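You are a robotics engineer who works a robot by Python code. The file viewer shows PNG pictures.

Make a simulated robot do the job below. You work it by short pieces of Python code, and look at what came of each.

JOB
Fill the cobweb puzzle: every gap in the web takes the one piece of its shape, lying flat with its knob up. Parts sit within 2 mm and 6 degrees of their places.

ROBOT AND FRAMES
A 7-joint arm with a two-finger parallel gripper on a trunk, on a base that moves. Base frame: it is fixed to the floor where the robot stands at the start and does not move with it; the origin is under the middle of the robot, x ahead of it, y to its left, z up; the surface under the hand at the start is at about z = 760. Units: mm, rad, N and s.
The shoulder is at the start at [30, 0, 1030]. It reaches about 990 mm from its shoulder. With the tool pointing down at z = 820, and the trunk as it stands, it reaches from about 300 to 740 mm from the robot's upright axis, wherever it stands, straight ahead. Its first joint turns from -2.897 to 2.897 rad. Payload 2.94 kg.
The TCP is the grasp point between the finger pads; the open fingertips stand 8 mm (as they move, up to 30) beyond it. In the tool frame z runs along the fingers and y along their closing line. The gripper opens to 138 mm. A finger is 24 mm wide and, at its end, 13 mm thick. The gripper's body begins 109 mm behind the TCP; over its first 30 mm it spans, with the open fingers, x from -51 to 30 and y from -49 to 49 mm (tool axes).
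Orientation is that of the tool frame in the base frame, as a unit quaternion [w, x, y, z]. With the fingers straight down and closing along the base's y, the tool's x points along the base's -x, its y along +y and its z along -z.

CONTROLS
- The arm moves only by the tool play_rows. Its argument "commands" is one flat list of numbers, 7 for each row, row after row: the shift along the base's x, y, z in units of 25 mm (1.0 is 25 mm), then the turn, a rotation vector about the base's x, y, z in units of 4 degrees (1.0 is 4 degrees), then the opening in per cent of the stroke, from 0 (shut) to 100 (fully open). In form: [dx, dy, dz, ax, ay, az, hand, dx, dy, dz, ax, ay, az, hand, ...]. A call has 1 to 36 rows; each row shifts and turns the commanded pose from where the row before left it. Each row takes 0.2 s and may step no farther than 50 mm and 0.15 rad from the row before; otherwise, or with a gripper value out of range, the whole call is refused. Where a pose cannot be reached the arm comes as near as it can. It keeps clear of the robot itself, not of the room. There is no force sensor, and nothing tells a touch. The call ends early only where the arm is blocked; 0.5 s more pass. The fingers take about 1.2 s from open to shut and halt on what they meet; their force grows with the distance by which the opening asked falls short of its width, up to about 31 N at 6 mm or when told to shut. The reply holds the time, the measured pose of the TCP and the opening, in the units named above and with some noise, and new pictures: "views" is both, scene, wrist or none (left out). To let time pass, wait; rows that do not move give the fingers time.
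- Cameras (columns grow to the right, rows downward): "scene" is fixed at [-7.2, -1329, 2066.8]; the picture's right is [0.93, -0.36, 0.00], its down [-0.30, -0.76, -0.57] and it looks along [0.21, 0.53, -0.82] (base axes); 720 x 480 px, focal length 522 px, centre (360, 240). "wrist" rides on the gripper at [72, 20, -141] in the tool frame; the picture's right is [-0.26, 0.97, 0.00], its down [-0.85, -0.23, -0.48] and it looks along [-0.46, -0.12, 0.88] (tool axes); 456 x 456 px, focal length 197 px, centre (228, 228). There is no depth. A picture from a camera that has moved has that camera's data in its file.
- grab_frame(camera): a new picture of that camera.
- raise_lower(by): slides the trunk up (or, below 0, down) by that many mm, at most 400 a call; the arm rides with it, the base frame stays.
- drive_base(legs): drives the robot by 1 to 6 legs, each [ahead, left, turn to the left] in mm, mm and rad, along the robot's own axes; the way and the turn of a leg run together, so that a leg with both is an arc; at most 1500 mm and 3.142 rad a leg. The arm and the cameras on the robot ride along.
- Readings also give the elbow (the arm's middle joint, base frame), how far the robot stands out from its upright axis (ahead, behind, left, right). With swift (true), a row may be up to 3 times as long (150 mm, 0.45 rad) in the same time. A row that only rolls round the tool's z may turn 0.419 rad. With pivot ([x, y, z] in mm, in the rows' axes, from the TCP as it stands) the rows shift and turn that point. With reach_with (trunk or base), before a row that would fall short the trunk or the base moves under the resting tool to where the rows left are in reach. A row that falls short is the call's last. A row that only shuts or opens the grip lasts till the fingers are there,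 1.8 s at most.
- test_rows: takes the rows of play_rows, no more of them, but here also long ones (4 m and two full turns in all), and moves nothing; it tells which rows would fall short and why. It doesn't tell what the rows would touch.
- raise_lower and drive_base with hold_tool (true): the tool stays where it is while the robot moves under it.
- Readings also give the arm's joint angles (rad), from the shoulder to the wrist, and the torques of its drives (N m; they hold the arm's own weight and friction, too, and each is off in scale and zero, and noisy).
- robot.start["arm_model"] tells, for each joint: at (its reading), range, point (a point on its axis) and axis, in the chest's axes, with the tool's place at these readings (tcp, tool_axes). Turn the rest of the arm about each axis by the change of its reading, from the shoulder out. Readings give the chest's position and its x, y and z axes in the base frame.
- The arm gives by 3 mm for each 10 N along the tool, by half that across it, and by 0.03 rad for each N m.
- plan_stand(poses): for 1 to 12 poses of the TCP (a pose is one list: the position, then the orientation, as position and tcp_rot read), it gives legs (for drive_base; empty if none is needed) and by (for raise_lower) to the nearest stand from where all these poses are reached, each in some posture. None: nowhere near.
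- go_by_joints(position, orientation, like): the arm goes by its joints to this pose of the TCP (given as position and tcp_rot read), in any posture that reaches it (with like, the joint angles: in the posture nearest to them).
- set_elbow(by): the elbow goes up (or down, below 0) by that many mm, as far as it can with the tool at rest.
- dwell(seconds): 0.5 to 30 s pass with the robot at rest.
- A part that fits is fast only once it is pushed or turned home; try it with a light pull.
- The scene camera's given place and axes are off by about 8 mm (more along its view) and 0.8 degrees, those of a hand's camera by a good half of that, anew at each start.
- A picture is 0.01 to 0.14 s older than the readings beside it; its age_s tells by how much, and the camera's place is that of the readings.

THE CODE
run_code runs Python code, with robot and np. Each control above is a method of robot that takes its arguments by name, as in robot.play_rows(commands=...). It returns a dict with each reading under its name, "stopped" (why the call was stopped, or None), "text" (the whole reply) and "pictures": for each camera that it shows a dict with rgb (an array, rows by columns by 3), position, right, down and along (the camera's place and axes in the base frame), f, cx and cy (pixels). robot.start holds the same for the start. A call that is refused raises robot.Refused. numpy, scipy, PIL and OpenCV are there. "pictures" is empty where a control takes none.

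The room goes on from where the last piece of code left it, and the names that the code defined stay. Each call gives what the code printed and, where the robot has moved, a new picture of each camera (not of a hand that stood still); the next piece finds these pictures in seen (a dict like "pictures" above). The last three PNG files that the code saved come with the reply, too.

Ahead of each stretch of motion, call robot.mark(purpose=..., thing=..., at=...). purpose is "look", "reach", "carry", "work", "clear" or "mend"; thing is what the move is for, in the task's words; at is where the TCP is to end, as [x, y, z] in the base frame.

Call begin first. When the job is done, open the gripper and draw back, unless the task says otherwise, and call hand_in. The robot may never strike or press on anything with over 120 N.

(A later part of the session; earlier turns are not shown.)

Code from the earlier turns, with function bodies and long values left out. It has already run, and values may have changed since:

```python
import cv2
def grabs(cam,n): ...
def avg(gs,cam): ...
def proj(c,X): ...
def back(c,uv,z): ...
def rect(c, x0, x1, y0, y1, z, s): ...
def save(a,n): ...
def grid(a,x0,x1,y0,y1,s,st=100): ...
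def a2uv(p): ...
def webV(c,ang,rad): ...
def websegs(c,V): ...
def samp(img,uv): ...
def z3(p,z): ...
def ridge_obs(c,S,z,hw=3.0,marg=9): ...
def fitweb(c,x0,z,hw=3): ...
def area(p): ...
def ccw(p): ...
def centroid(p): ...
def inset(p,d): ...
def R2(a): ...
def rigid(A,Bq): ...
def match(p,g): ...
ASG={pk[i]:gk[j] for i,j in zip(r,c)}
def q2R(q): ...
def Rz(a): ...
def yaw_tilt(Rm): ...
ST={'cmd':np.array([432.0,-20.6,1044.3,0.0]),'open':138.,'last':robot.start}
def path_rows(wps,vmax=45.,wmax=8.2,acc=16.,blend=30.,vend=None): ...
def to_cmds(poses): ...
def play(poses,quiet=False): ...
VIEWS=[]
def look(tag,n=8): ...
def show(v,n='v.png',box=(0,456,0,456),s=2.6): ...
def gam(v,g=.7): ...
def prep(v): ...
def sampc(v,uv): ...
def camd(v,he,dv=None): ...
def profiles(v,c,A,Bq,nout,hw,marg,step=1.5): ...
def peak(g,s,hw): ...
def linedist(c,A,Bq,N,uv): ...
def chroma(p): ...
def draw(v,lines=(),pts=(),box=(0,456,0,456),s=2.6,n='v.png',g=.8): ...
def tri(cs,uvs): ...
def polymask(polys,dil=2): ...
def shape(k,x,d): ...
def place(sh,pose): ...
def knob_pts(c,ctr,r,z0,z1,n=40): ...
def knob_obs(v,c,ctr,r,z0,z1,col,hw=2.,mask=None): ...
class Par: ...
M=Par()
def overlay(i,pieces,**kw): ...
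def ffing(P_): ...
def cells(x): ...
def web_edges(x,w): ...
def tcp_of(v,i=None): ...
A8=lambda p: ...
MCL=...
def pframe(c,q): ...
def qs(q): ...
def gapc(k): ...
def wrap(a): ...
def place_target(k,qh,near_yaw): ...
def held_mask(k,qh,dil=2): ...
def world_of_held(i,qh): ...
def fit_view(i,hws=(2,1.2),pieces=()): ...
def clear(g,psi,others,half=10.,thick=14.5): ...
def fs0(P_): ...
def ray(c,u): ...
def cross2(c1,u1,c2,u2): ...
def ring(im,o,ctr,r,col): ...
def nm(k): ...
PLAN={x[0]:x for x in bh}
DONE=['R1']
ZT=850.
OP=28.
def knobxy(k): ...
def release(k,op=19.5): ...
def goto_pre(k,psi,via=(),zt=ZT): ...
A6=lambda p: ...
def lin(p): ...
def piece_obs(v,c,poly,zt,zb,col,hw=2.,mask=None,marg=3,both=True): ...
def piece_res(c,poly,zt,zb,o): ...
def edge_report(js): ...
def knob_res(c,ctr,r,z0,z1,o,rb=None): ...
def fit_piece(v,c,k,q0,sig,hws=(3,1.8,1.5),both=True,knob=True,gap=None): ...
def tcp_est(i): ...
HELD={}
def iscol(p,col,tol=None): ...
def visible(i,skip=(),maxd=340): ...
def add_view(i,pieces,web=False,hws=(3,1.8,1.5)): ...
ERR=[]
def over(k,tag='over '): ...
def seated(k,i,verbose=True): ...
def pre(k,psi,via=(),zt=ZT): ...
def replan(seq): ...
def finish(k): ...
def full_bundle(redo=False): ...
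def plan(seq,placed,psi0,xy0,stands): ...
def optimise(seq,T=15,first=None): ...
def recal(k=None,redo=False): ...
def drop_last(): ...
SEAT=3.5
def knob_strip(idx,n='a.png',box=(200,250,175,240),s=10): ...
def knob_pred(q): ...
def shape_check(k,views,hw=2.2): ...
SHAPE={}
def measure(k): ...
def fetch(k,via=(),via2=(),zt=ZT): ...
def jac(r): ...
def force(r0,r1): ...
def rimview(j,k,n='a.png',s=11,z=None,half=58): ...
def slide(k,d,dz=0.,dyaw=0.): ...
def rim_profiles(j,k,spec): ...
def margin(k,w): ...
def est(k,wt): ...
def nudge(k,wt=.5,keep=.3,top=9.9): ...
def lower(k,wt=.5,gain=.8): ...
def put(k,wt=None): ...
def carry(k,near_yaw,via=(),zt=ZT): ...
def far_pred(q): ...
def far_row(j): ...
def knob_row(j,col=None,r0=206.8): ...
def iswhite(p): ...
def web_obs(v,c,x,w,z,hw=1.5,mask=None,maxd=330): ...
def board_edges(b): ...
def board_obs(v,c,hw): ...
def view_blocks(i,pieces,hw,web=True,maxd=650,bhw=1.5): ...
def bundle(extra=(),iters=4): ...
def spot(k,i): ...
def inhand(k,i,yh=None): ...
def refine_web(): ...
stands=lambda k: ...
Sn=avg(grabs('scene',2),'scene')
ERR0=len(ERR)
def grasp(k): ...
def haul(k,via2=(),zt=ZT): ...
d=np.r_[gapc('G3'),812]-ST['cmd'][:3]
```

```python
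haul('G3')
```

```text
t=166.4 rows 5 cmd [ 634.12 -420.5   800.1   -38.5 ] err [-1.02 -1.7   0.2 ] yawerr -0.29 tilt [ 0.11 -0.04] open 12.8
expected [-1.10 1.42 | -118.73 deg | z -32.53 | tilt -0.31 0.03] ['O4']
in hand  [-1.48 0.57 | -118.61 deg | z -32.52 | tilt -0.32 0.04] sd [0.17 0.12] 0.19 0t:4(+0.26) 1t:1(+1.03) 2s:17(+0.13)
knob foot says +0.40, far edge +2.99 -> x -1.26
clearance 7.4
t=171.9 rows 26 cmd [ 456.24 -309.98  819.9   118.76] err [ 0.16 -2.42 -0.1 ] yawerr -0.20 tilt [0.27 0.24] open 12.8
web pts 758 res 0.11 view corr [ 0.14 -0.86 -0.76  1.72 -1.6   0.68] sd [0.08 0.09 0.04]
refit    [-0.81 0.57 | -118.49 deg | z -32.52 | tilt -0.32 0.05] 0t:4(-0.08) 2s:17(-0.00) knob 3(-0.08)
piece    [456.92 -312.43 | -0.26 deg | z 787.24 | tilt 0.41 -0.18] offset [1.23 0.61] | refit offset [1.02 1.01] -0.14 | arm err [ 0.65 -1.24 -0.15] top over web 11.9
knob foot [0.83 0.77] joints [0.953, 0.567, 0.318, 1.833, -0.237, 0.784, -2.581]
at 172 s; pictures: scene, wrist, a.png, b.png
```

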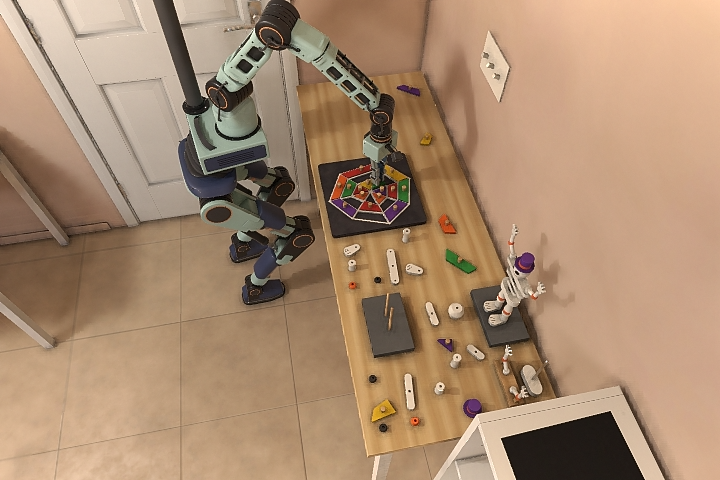

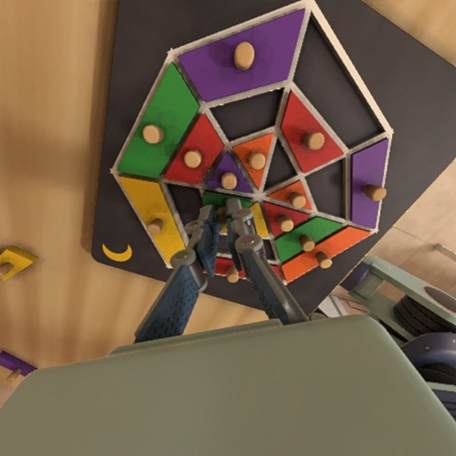

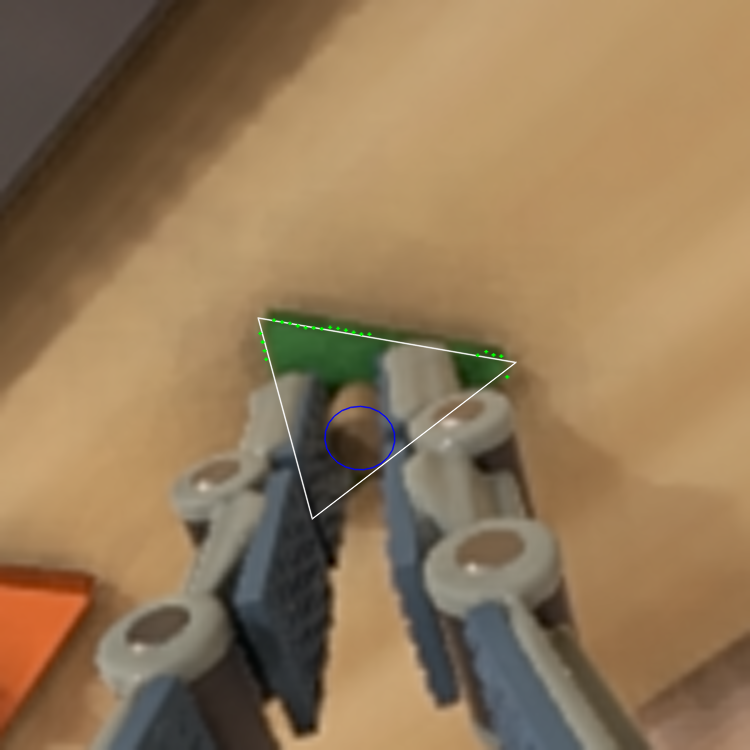

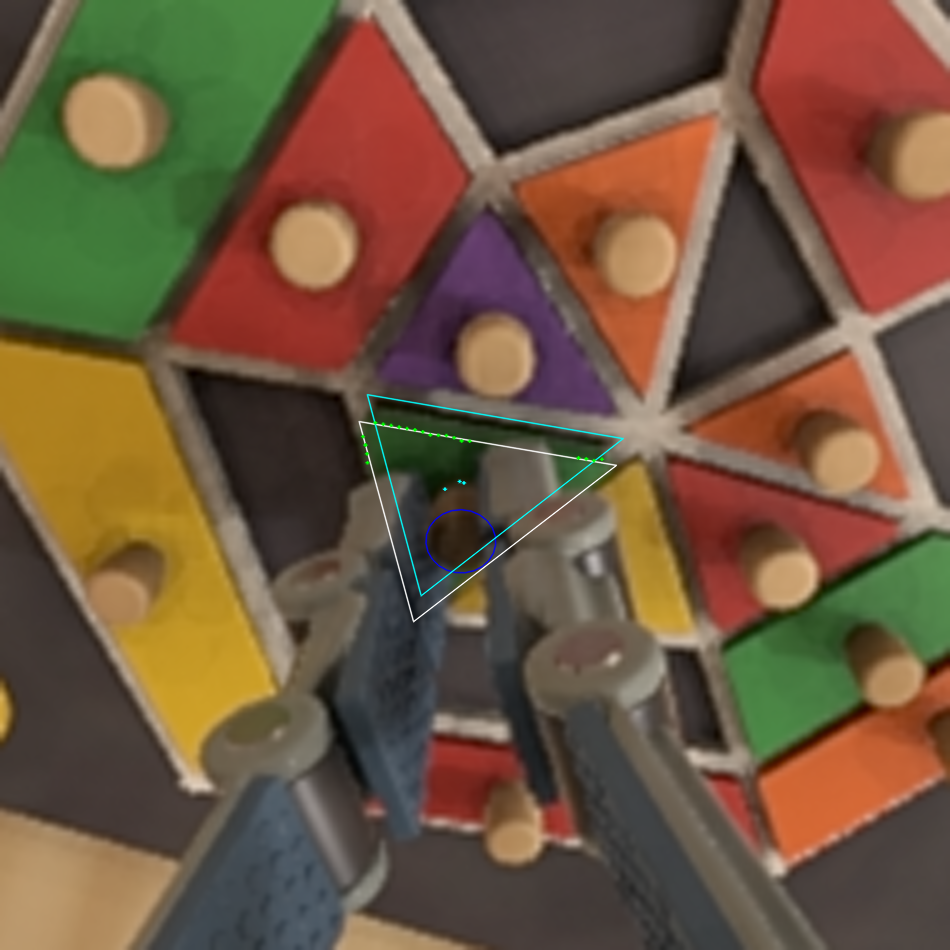

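```python
put('G3',wt=.4)
for k in('R4','P3','G1','R3'): seated(k,len(VIEWS)-1)
```

```text
margin -0.83
nudge [-1.02 -0.88 -1.96  0.21]
web pts 775 res 0.12 view corr [ 0.79 -0.4  -0.91  0.52 -0.33 -0.  ] sd [0.08 0.09 0.04]
refit    [-1.40 0.19 | -118.63 deg | z -32.52 | tilt -0.32 0.04] 0t:4(+0.12) 2s:11(-0.11) knob 2(-0.22) 2(-0.08)
piece    [456.62 -313.57 | -0.28 deg | z 785.33 | tilt 0.38 -0.19] offset [ 0.93 -0.53] | refit offset [ 1.33 -0.47] -0.30 | arm err [ 1.37 -1.48 -0.1 ] top over web 9.9
margin -0.28
nudge [-1.09  0.5  -0.35  0.29]
web pts 744 res 0.12 view corr [ 0.66 -1.25 -0.92 -0.24  0.88 -0.62] sd [0.08 0.09 0.04]
refit    [-0.85 0.59 | -118.40 deg | z -32.52 | tilt -0.32 0.05] 0t:4(-0.03) 2s:15(+0.00) knob 3(+0.02)
piece    [454.65 -312.68 | 0.24 deg | z 785.31 | tilt 0.37 -0.20] offset [-1.04  0.36] | refit offset [-1.26  0.7 ] 0.46 | arm err [ 0.47 -1.09  0.24] top over web 9.9
margin -0.73
Traceback (most recent call last):
  File "code73", line 2, in <module>
    put('G3',wt=.4)
    ~~~^^^^^^^^^^^^
  File "code55", line 24, in put
    assert margin(k,est(k,wt))>-.15
           ^^^^^^^^^^^^^^^^^^^^^^^^
AssertionError
at 174 s; pictures: scene, wrist, b.png
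```

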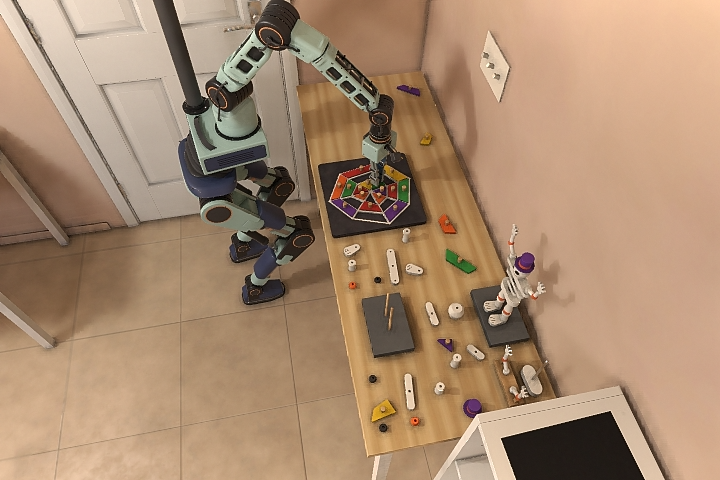

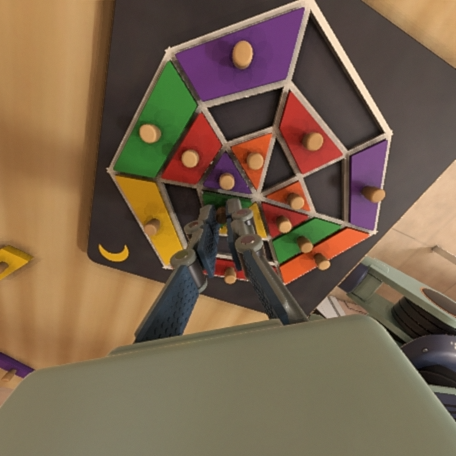

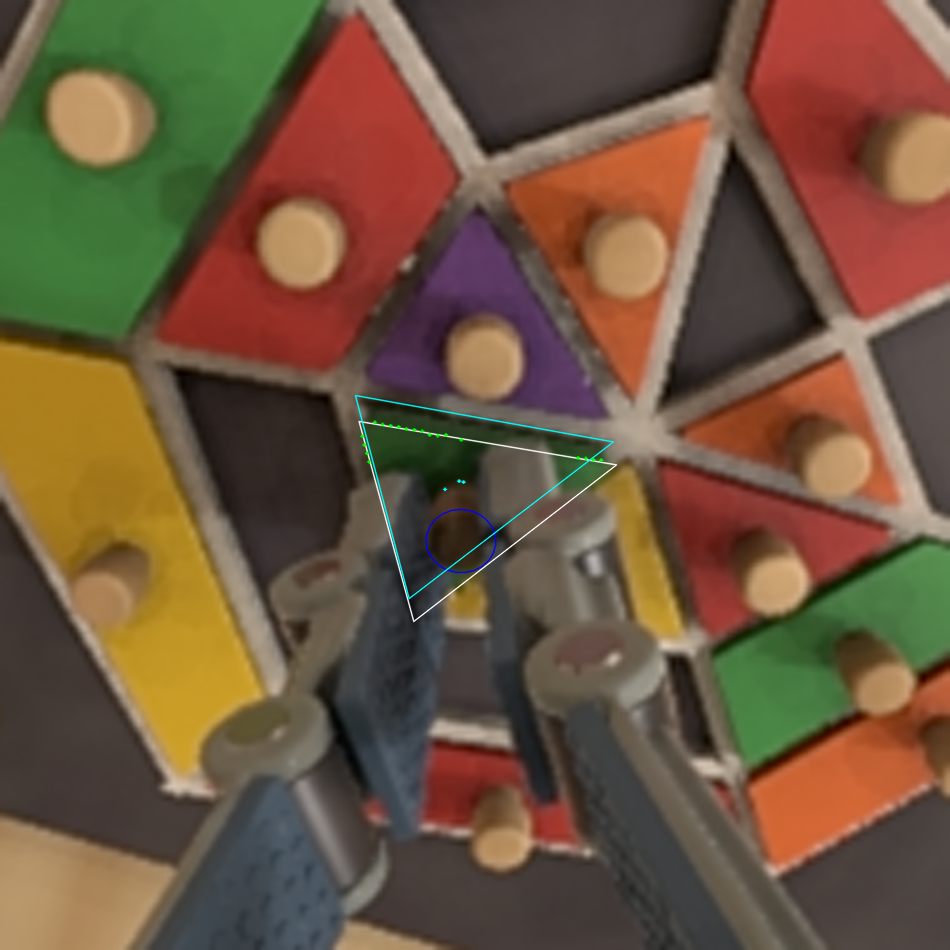

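```python
def nudge(k,wt=.5,keep=.1,top=9.9):
    w=est(k,wt); c0=ST['cmd'].copy(); g=gapc(k); es=np.array([e[2][:2] for e in ERR if e[0]=='over '+k]); back_=.8*(es[-1]-es.mean(0))
    dz=max(w[3]-(M.v['zw'][0]+top),0); tg=c0+np.r_[g-w[:2]+back_,-dz,-np.degrees(w[2])*(1 if len(es)==1 else .6)]
    robot.mark(purpose='carry',thing=nm(k),at=[float(tg[0]),float(tg[1]),float(M.v['zw'][0]+SEAT-HELD[k]['q'][3])])
    play([np.r_[tg[:2],c0[2]-dz*f,tg[3],0] for f in(.45,.75,.92,1)],quiet=True); print('nudge',tg-c0); over(k); print('margin %.2f'%margin(k,est(k,wt)))
nudge('G3',.4,top=9.4)
if margin('G3',est('G3',.4))>0: lower('G3',.4,gain=.6)
```

```text
nudge [ 0.84 -0.35 -0.53 -0.2 ]
web pts 759 res 0.11 view corr [ 0.19 -0.16  0.87  0.28 -0.19  1.68] sd [0.07 0.09 0.04]
refit    [-1.23 0.40 | -118.58 deg | z -32.52 | tilt -0.32 0.04] 0t:4(+0.04) 2s:11(-0.10) knob 3(-0.12)
piece    [455.76 -313.22 | 0.23 deg | z 784.29 | tilt 0.36 -0.19] offset [ 0.07 -0.18] | refit offset [ 0.2  -0.07] 0.27 | arm err [ 0.76 -1.29 -0.26] top over web 8.9
margin 0.35
step [-0.07  0.08 -6.47 -0.15] force [ 0.51 -0.19 -1.05]
web pts 787 res 0.12 view corr [ 0.93 -0.71  0.79 -0.08  0.64  2.25] sd [0.07 0.08 0.04]
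refit    [-1.42 0.49 | -118.58 deg | z -32.52 | tilt -0.32 0.04] 0t:4(+0.02) 2s:11(-0.05) knob 1(-0.34)
piece    [455.64 -313.17 | 0.24 deg | z 778.66 | tilt 0.40 -0.14] offset [-0.05 -0.13] | refit offset [ 0.1  -0.23] 0.28 | arm err [ 0.74 -1.34  0.59] top over web 3.3
SEATED
at 176 s; pictures: scene, wrist, b.png, c.png
```

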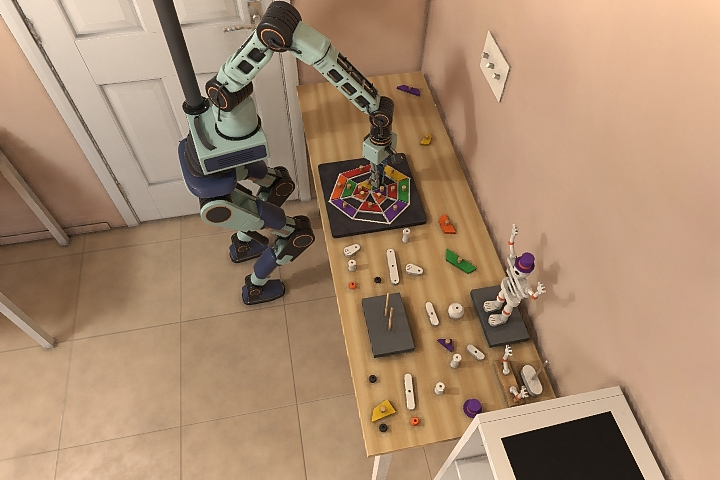

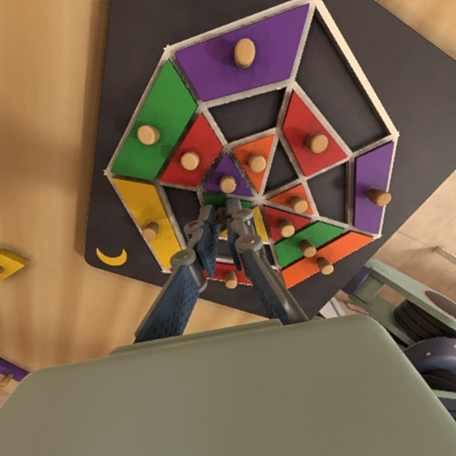

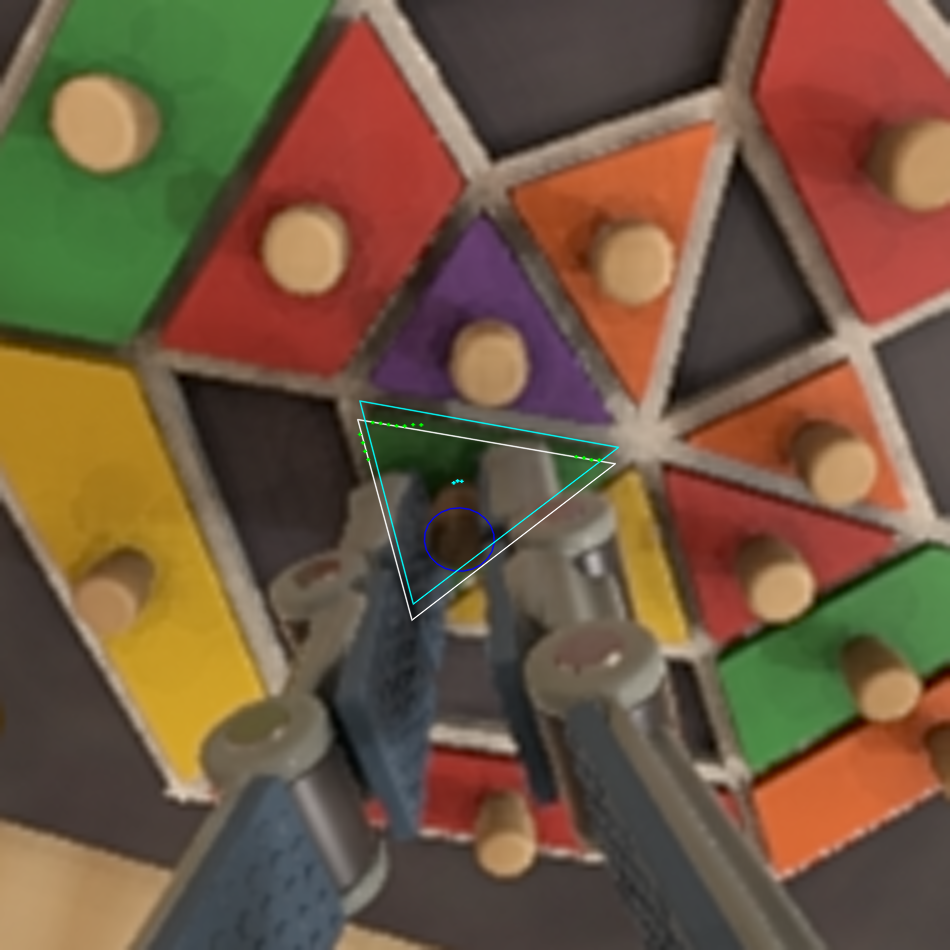

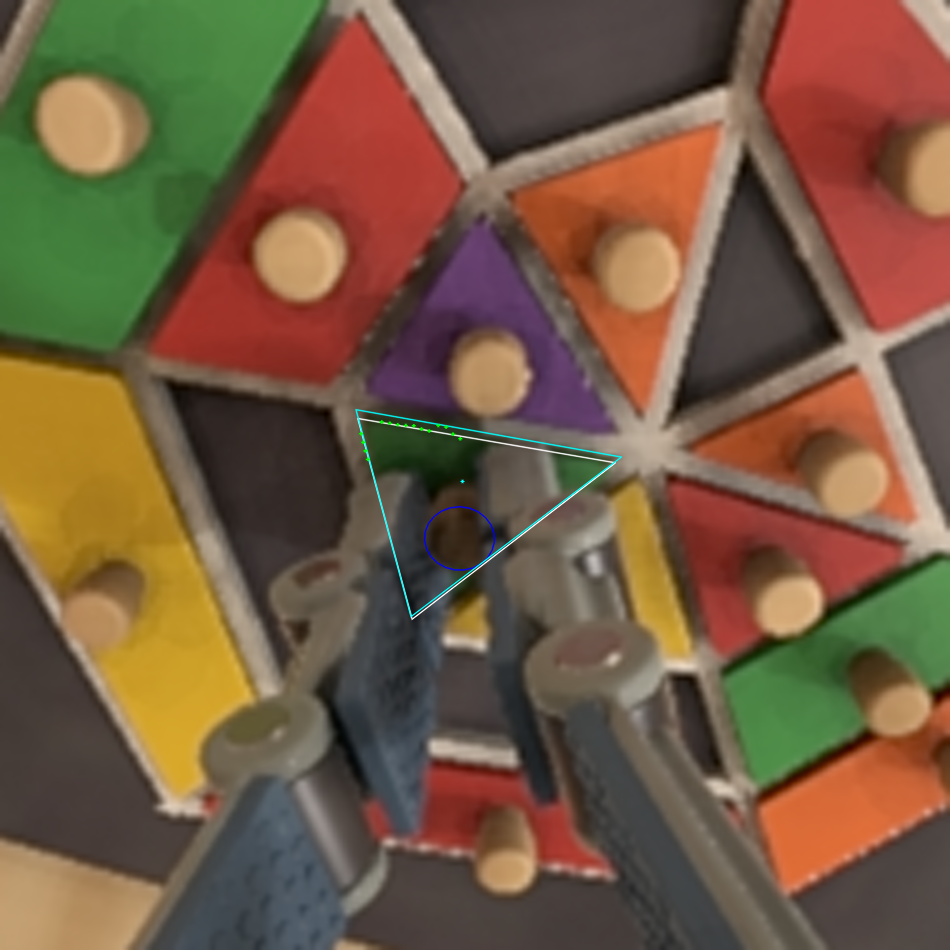

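```python
def put(k,wt=.15):
    m=margin(k,est(k,wt)); print('margin %.2f'%m)
    if m<.35: nudge(k,wt)
    for n in range(2):
        if margin(k,est(k,wt))<0: nudge(k,wt,top=9.4)
    assert margin(k,est(k,wt))>-.1
    return lower(k,wt,gain=.7)
ERR[ERR0]=('over x',None,np.array([0.,-1.5,0.]))
for k in('R4','P3','G1','R3'): seated(k,len(VIEWS)-1)
finish('G3'); fetch('P4'); put('P4')
```

```text
R4 off [-0.54  0.51] turn -0.1 dz -0.3 (0.4) tilt [0.05 0.63] 0t:26(+0.02) 1t:52(-0.01) 2s:21(-0.03) 3s:29(-0.12) knob 14(+0.34) 21(-0.02)
P3 off [-0.18  0.36] turn -0.5 dz 0.4 (0.1) tilt [0.49 1.38] 0t:43(+0.06) 1t:83(-0.05) 2t:30(+0.09) 3s:54(-0.52) knob 10(+0.97) 22(-0.14)
G1 off [0.5  0.61] turn 0.0 dz -0.3 (0.3) tilt [0.75 0.41] 0s:30(+0.10) 1t:79(-0.04) 2t:24(+0.01) 3s:52(-0.09) knob 13(+0.18) 21(-0.02)
R3 off [0.69 0.27] turn -0.1 dz -0.3 (0.3) tilt [0.73 0.92] 0s:21(+0.08) 1t:48(-0.08) 2t:19(+0.02) 3t:27(-0.06) knob 18(+0.35) 22(+0.22)
t=180.0 rows 15 cmd [754.62  92.7  846.    53.  ] err [ 1.18 -1.1  -0.4 ] yawerr -0.28 tilt [ 0.1  -0.21] open 27.3
moved by [-0.  0.  0.] view [-0.24 -0.21  0.   -0.97  1.23 -0.42] ['P4']
P4 planned (1, 1) turn -128.8 edge pts [118 462 134 204] best [(0.16, (1, 1), -128.8), (7.53, (5, 2), 19.4), (9.26, (2, 1), 164.0)]
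t=181.9 rows 5 cmd [754.36  92.85 800.64  53.  ] err [ 0.24 -0.95  0.16] yawerr -0.18 tilt [ 0.2  -0.15] open 12.6
expected [0.90 0.98 | 76.09 deg | z -33.12 | tilt 0.15 0.37] []
in hand  [0.24 0.64 | 76.14 deg | z -33.10 | tilt 0.13 0.36] sd [0.1 0.1] 0.13 0t:14(+0.06) 1s:33(+0.28) 2t:12(+0.07) knob 5(-0.20)
knob foot says -0.03, far edge -0.10 -> x 0.24
clearance 10.1
t=186.6 rows 22 cmd [ 425.93 -265.61  820.48  -75.99] err [-1.63 -2.49  0.02] yawerr -0.36 tilt [-0.07 -0.09] open 12.6
web pts 365 res 0.14 view corr [ 0.33 -0.48 -0.34  1.06  0.38 -0.66] sd [0.16 0.1  0.08]
refit    [0.91 0.46 | 76.64 deg | z -33.06 | tilt 0.12 0.36] 0t:14(+0.02) 1s:36(+0.04) 2t:11(+0.09) knob 4(+0.20)
piece    [424.47 -268.03 | -0.34 deg | z 787.51 | tilt 0.26 -0.17] offset [-2.35 -0.69] | refit offset [-2.37 -1.39] 0.16 | arm err [-2.22 -2.29  0.12] top over web 12.1
knob foot [0.63 0.63] joints [0.318, 0.466, -0.424, 2.028, 0.291, 0.702, 0.405]
G3 off [-0.44 -0.2 ] turn -0.2 dz 0.3 (2.9) tilt [-0.   -0.06] 0t:3(-0.08)
margin -1.78
nudge [ 2.35  0.79 -2.23  0.26]
web pts 359 res 0.13 view corr [ 0.23 -0.18  0.2   0.34 -0.34  1.27] sd [0.16 0.1  0.08]
refit    [0.88 0.48 | 76.63 deg | z -33.09 | tilt 0.12 0.38] 0t:14(+0.01) 1s:38(-0.07) 2t:12(+0.02) knob 5(+0.19)
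piece    [427.59 -267.39 | 0.18 deg | z 786.00 | tilt 0.22 -0.21] offset [ 0.77 -0.04] | refit offset [ 0.77 -0.7 ] 0.67 | arm err [-1.48 -2.4   0.85] top over web 10.6
margin -0.04
nudge [-0.48  0.09 -1.22 -0.15]
web pts 364 res 0.15 view corr [-0.13 -0.35 -0.01 -0.14 -0.62  0.06] sd [0.16 0.09 0.08]
refit    [0.89 0.44 | 76.58 deg | z -33.09 | tilt 0.13 0.38] 0t:14(-0.02) 1s:38(-0.07) 2t:12(+0.01) knob 5(+0.27)
piece    [427.25 -268.31 | -0.35 deg | z 783.78 | tilt 0.23 -0.19] offset [ 0.43 -0.96] | refit offset [ 0.38 -1.64] 0.09 | arm err [-1.32 -3.42 -0.15] top over web 8.4
margin -0.64
nudge [-0.14  0.49  0.    0.17]
web pts 355 res 0.14 view corr [ 1.15  0.01 -0.62 -0.48 -0.62  0.7 ] sd [0.16 0.09 0.08]
refit    [0.87 0.42 | 76.62 deg | z -33.07 | tilt 0.12 0.36] 0t:14(+0.05) 1s:36(+0.01) 2t:12(+0.04) knob 5(+0.10)
piece    [427.76 -267.41 | 0.15 deg | z 783.85 | tilt 0.25 -0.21] offset [ 0.95 -0.06] | refit offset [ 0.88 -0.74] 0.64 | arm err [-0.68 -3.03 -0.08] top over web 8.5
margin -0.19
Traceback (most recent call last):
  File "code75", line 11, in <module>
    finish('G3'); fetch('P4'); put('P4')
                               ~~~^^^^^^
  File "code75", line 7, in put
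    assert margin(k,est(k,wt))>-.1
           ^^^^^^^^^^^^^^^^^^^^^^^
AssertionError
at 189 s; pictures: scene, wrist, p.png, a.png, b.png
```

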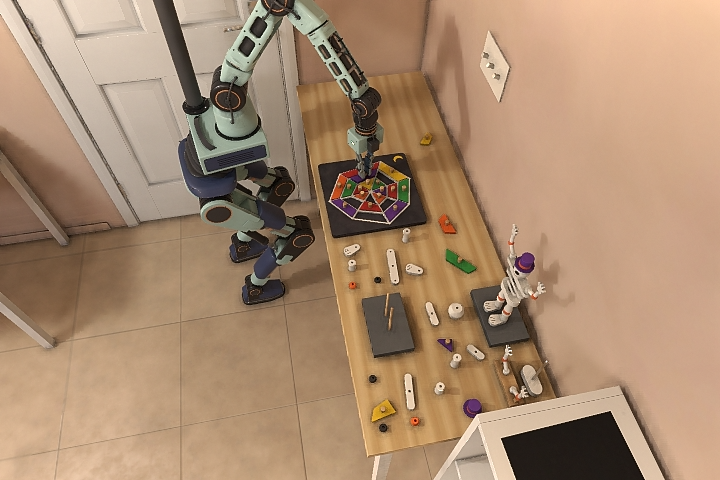

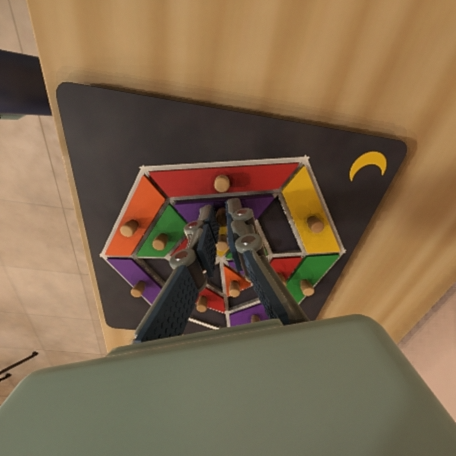

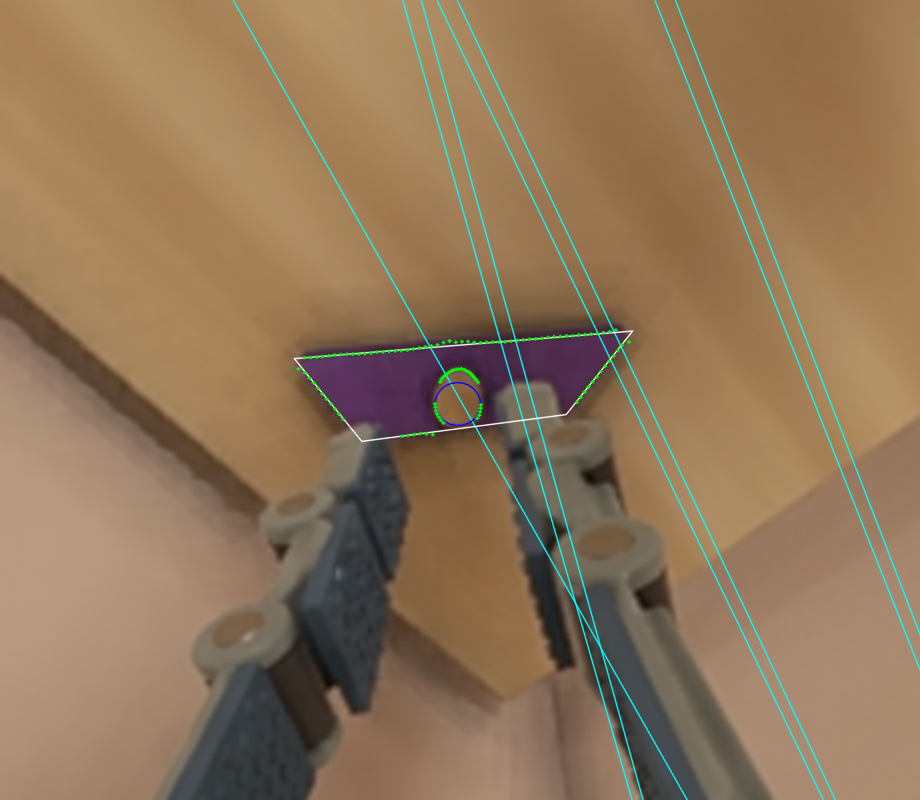

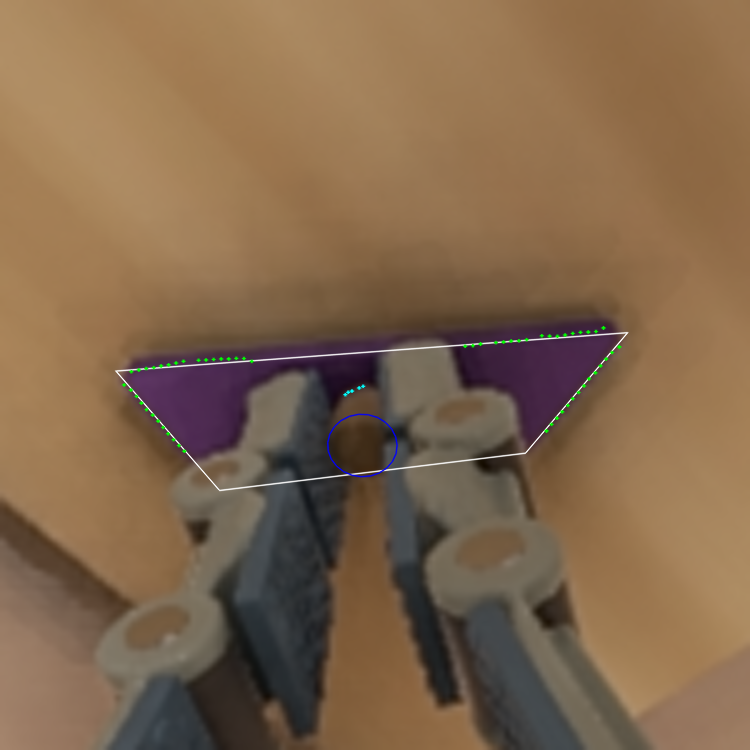

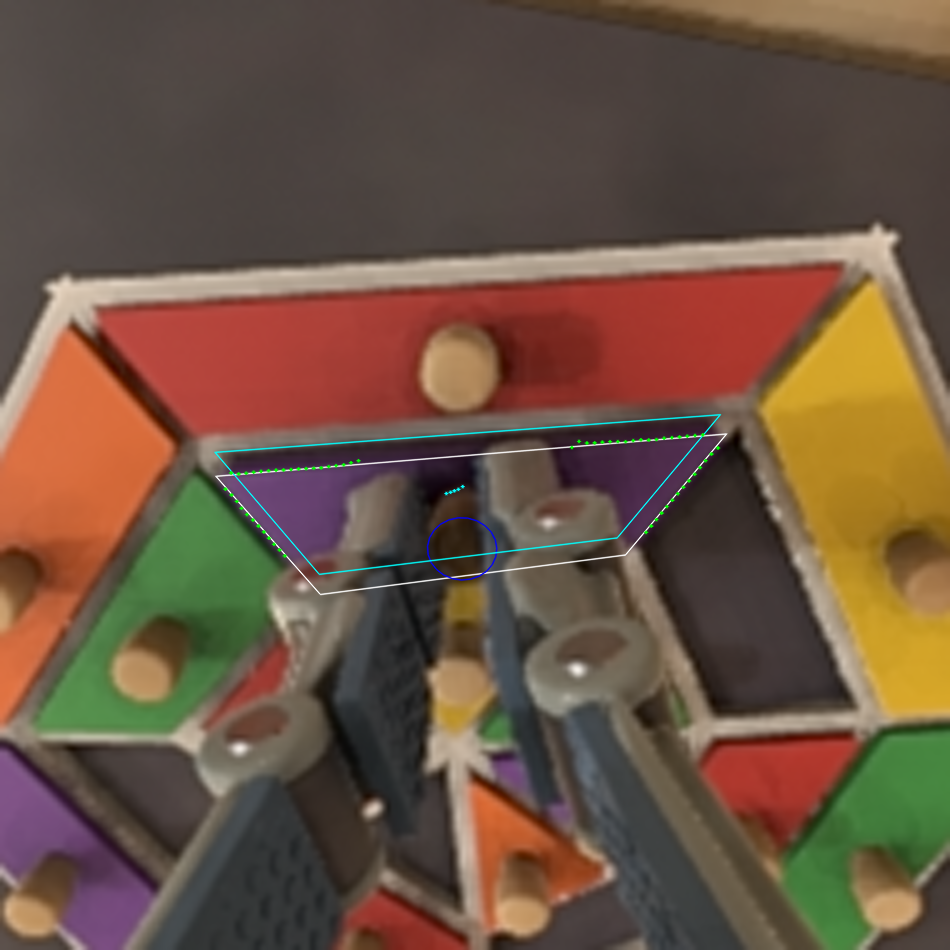

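```python
k='P4'; HELD[k]['q'][0]=.47; HELD[k]['q'][2]=np.radians(76.25)
c0=ST['cmd'].copy(); tg=c0+[-.8,.25,0,-.12]; robot.mark(purpose='carry',thing=nm(k),at=[float(tg[0]),float(tg[1]),812.])
play([np.r_[tg,0]]*3,quiet=True); over(k); m=margin(k,est(k,0)); print('margin',m)
if m>0.05: lower(k,0,gain=.4)
```

```text
web pts 349 res 0.11 view corr [-0.86 -0.39 -0.28 -0.04  0.79 -1.79] sd [0.16 0.09 0.08]
refit    [0.95 0.64 | 76.69 deg | z -33.05 | tilt 0.12 0.33] 0t:14(+0.13) 1s:32(+0.08) 2t:11(+0.12) knob 4(+0.25)
piece    [426.22 -266.98 | 0.26 deg | z 783.62 | tilt 0.23 -0.22] offset [-0.59  0.37] | refit offset [-0.48 -0.09] 0.70 | arm err [-1.47 -2.62 -0.32] top over web 8.2
margin -0.014520534719142577
at 190 s; pictures: scene, wrist, b.png
```

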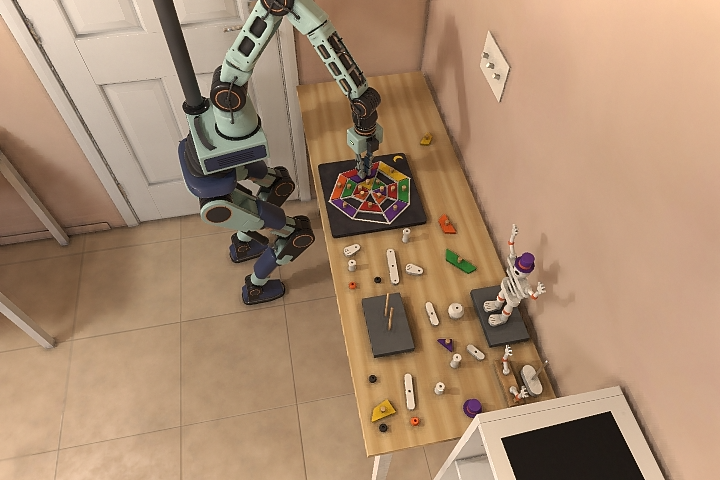

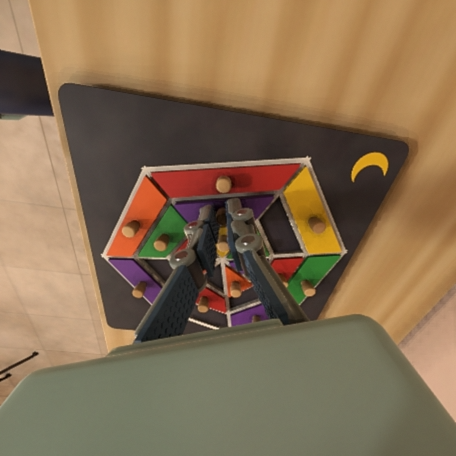

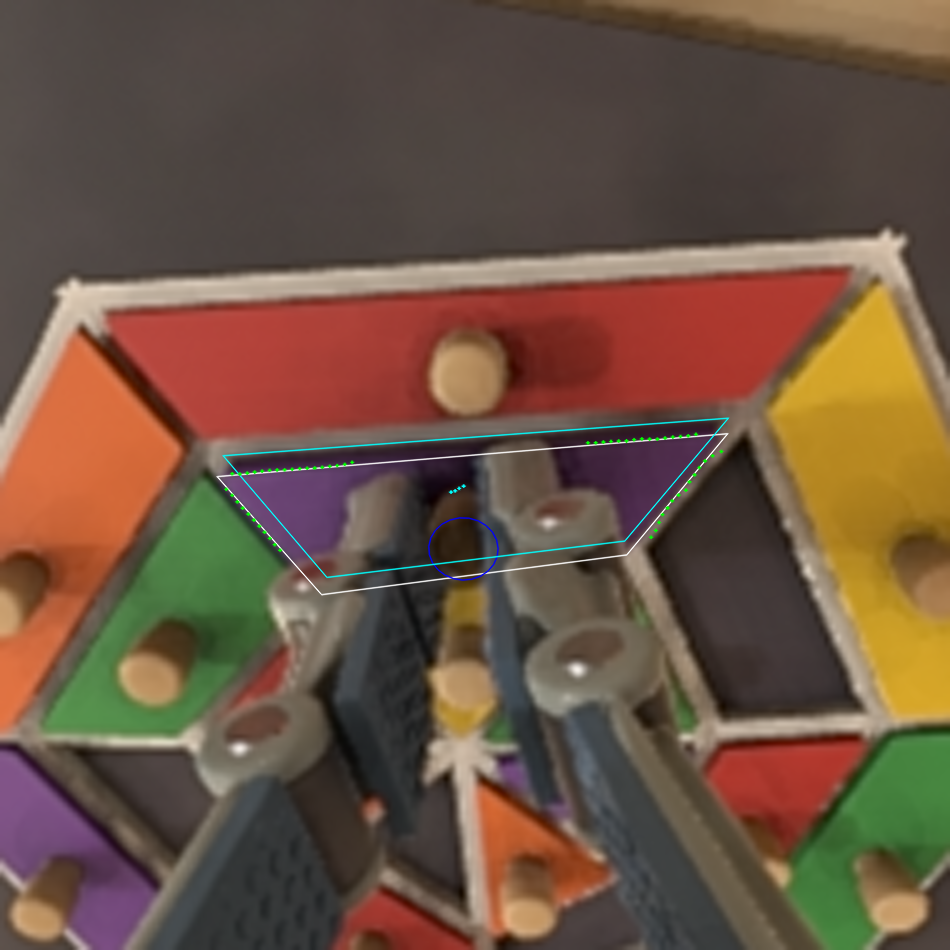

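```python
lower('P4',0,gain=.55); knob_strip([HELD['P4']['i'],len(VIEWS)-2,len(VIEWS)-1],box=(168,282,185,240),s=5)
```

```text
step [ 0.33 -0.2  -5.85 -0.14] force [-0.37  1.2   3.56]
web pts 347 res 0.14 view corr [-0.45 -0.66 -0.7  -0.42 -1.31  0.26] sd [0.15 0.09 0.08]
refit    [1.16 0.37 | 76.66 deg | z -33.08 | tilt 0.12 0.36] 0t:14(+0.01) 2t:11(+0.03) knob 4(+0.15)
piece    [426.84 -267.05 | -0.23 deg | z 778.84 | tilt 0.26 -0.20] offset [0.03 0.3 ] | refit offset [-0.08 -0.44] 0.19 | arm err [-1.17 -2.49  0.77] top over web 3.5
SEATED
at 191 s; pictures: scene, wrist, c.png, a.png
```

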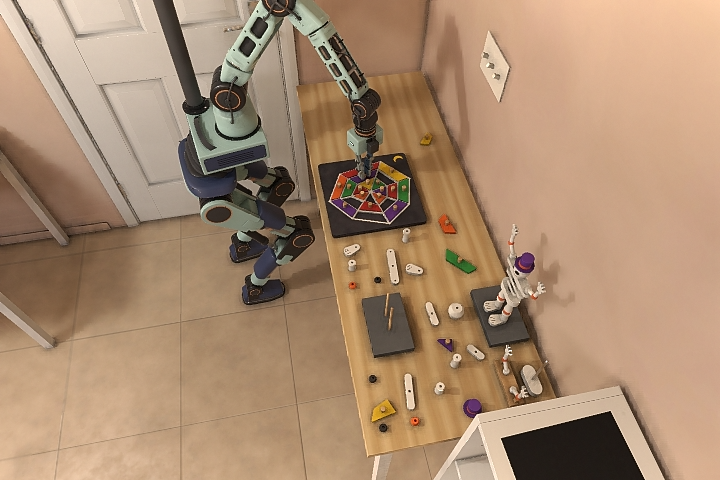

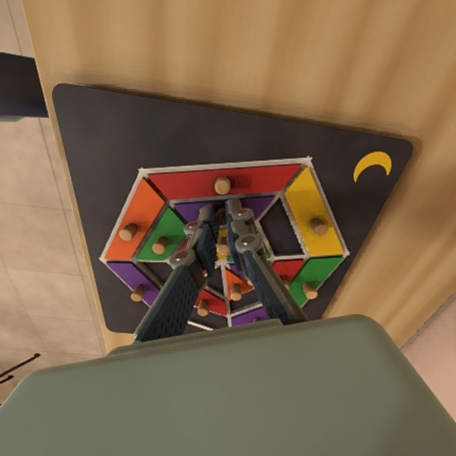

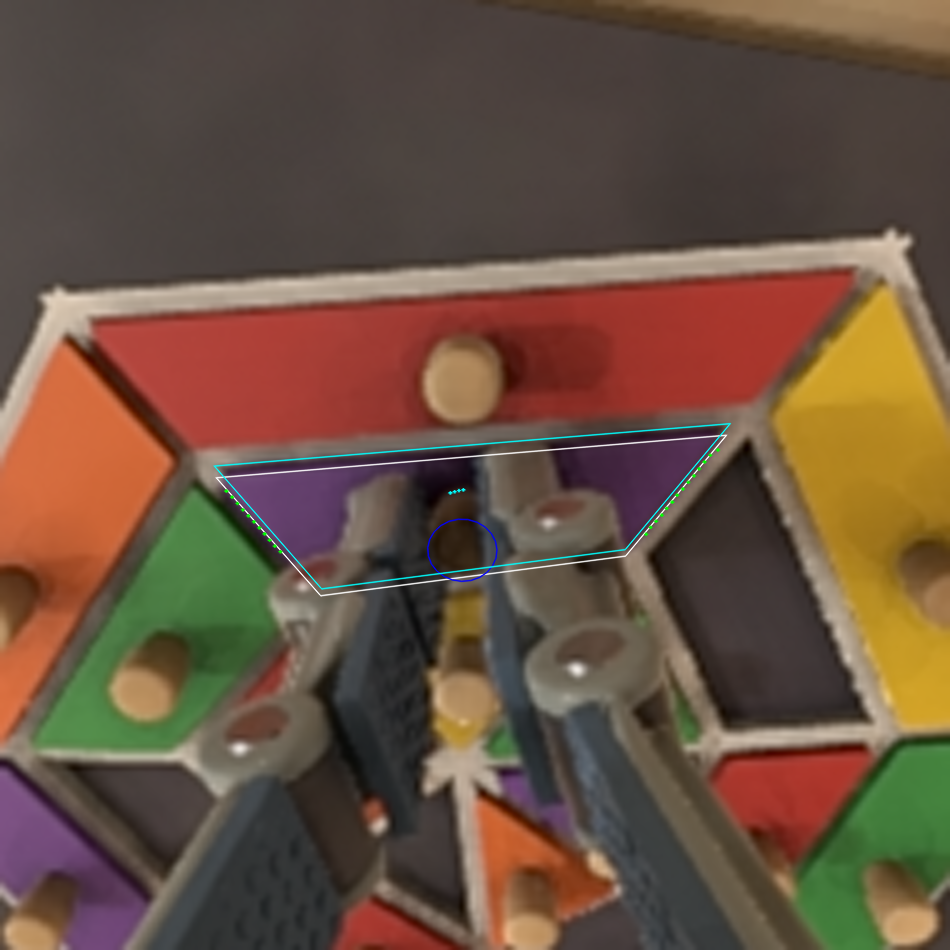

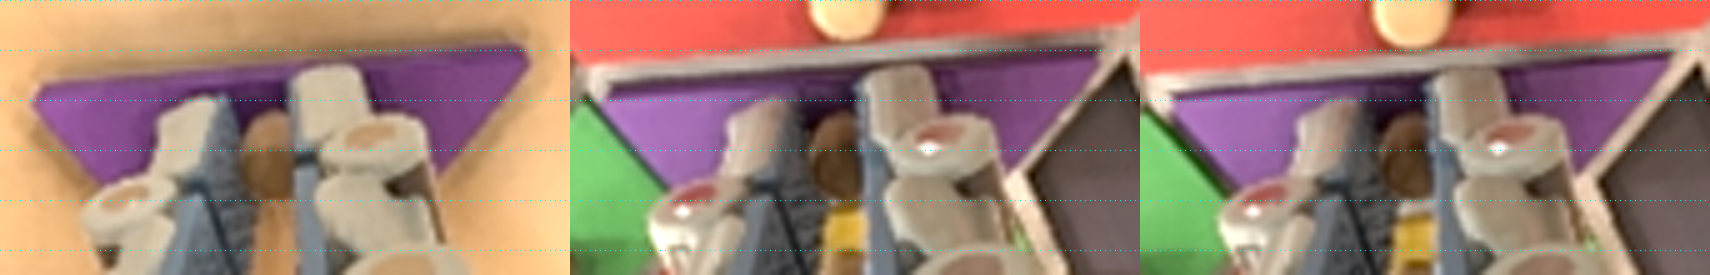

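```python
def nudge(k,wt=.5,keep=.1,top=10.2):
    w=est(k,wt); c0=ST['cmd'].copy(); g=gapc(k); es=np.array([e[2][:2] for e in ERR if e[0]=='over '+k]); back_=.8*(es[-1]-es.mean(0))
    gain=.9 if len(es)==1 else .75
    dz=max(w[3]-(M.v['zw'][0]+top),0); tg=c0+np.r_[gain*(g-w[:2]+back_),-dz,-np.degrees(w[2])*(.85 if len(es)==1 else .5)]
    robot.mark(purpose='carry',thing=nm(k),at=[float(tg[0]),float(tg[1]),float(M.v['zw'][0]+SEAT-HELD[k]['q'][3])])
    play([np.r_[tg[:2],c0[2]-dz*f,tg[3],0] for f in(.45,.75,.92,1)],quiet=True); print('nudge',tg-c0); over(k); print('margin %.2f'%margin(k,est(k,wt)))
def put(k,wt=.15):
    m=margin(k,est(k,wt)); print('margin %.2f'%m)
    if m<.35: nudge(k,wt)
    for n in range(2):
        if margin(k,est(k,wt))<-.1: nudge(k,wt,top=9.6)
    assert margin(k,est(k,wt))>-.15
    return lower(k,wt,gain=.65)
finish('P4'); fetch('Y3'); put('Y3',.2)
```

```text
t=194.7 rows 10 cmd [ 700.6  -171.13  846.    -78.  ] err [-0.4  -2.77 -0.5 ] yawerr -0.55 tilt [-0.22 -0.27] open 27.9
moved by [-0. -0. -0.] view [ 0.18  0.2  -0.04  1.33 -0.82  0.26] ['Y3']
Y3 planned (4, 1) turn 162.7 edge pts [  5 198  65  37] best [(0.98, (4, 1), 163.3), (4.28, (6, 1), 76.2), (6.99, (2, 1), -107.9)]
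t=196.5 rows 5 cmd [ 700.41 -169.97  801.06  -78.  ] err [-0.31 -3.33 -0.86] yawerr -0.55 tilt [-0.15 -0.18] open 13.0
expected [-1.88 0.46 | -84.07 deg | z -31.95 | tilt -0.22 0.29] []
in hand  [-1.50 0.60 | -84.07 deg | z -31.95 | tilt -0.21 0.30] sd [0.17 0.12] 0.19 0s:5(-0.37) 1s:16(-0.22) knob 3(+2.03) 1(+0.00)
knob foot says +0.99, far edge -0.15 -> x -1.26
clearance 10.9
t=202.1 rows 26 cmd [ 454.93 -393.36  819.33   84.22] err [ 0.07 -1.74 -0.03] yawerr -0.22 tilt [ 0.16 -0.01] open 13.0
web pts 536 res 0.13 view corr [ 0.1   0.45  0.06 -0.64 -1.93  0.33] sd [0.12 0.13 0.1 ]
refit    [-0.78 1.18 | -84.21 deg | z -31.94 | tilt -0.21 0.30] 0t:13(+0.04) 1s:17(+0.13) knob 1(-0.46)
piece    [455.33 -397.11 | -0.20 deg | z 787.11 | tilt -0.16 -0.16] offset [ 1.55 -0.47] | refit offset [1.03 0.06] -0.34 | arm err [ 1.14 -2.65 -0.28] top over web 11.7
knob foot [1.4 1.5] joints [0.965, 0.679, 0.197, 1.6, -0.161, 0.88, -2.175]
P4 off [-0.43  0.15] turn 0.1 dz 0.7 (0.8) tilt [-1.38 -0.12] 0s:5(-0.07) 1t:21(+0.01) 2s:10(-0.01) 3s:10(+0.03)
margin -0.48
nudge [-1.31  0.33 -1.53  0.2 ]
web pts 555 res 0.12 view corr [-0.46 -0.12  0.05 -1.19 -1.51  0.6 ] sd [0.11 0.12 0.09]
refit    [-0.28 1.07 | -83.57 deg | z -31.94 | tilt -0.22 0.31] 0s:12(-0.02) 1s:17(+0.06) knob 5(-0.25)
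piece    [452.85 -397.42 | -0.24 deg | z 786.11 | tilt -0.17 -0.21] offset [-0.92 -0.79] | refit offset [-1.28  0.23] 0.26 | arm err [-0.06 -3.29  0.25] top over web 10.7
margin -0.47
nudge [ 0.39  0.25 -1.13  0.07]
web pts 546 res 0.13 view corr [-0.05  0.05  0.67  0.52 -0.8   0.15] sd [0.11 0.12 0.09]
refit    [-0.41 1.21 | -83.78 deg | z -31.94 | tilt -0.22 0.30] 0t:12(+0.02) 1s:17(+0.23) knob 6(-0.37)
piece    [454.24 -396.76 | -0.24 deg | z 784.94 | tilt -0.14 -0.17] offset [ 0.46 -0.13] | refit offset [-0.04  0.78] 0.05 | arm err [ 0.97 -2.89  0.21] top over web 9.6
margin 0.30
step [-0.24 -0.04 -6.65  0.12] force [-0.17 -0.43  4.04]
web pts 557 res 0.13 view corr [-0.29 -0.98  0.89  0.85 -0.2   1.01] sd [0.11 0.12 0.09]
refit    [-0.85 0.94 | -84.29 deg | z -31.94 | tilt -0.21 0.31] 0t:12(+0.00) 1s:14(-0.07)
piece    [453.55 -396.89 | 0.24 deg | z 779.48 | tilt -0.11 -0.15] offset [-0.22 -0.26] | refit offset [-0.51  0.18] 0.02 | arm err [ 0.52 -3.    1.4 ] top over web 4.1
SEATED
at 205 s; pictures: scene, wrist, a.png, b.png, c.png
```

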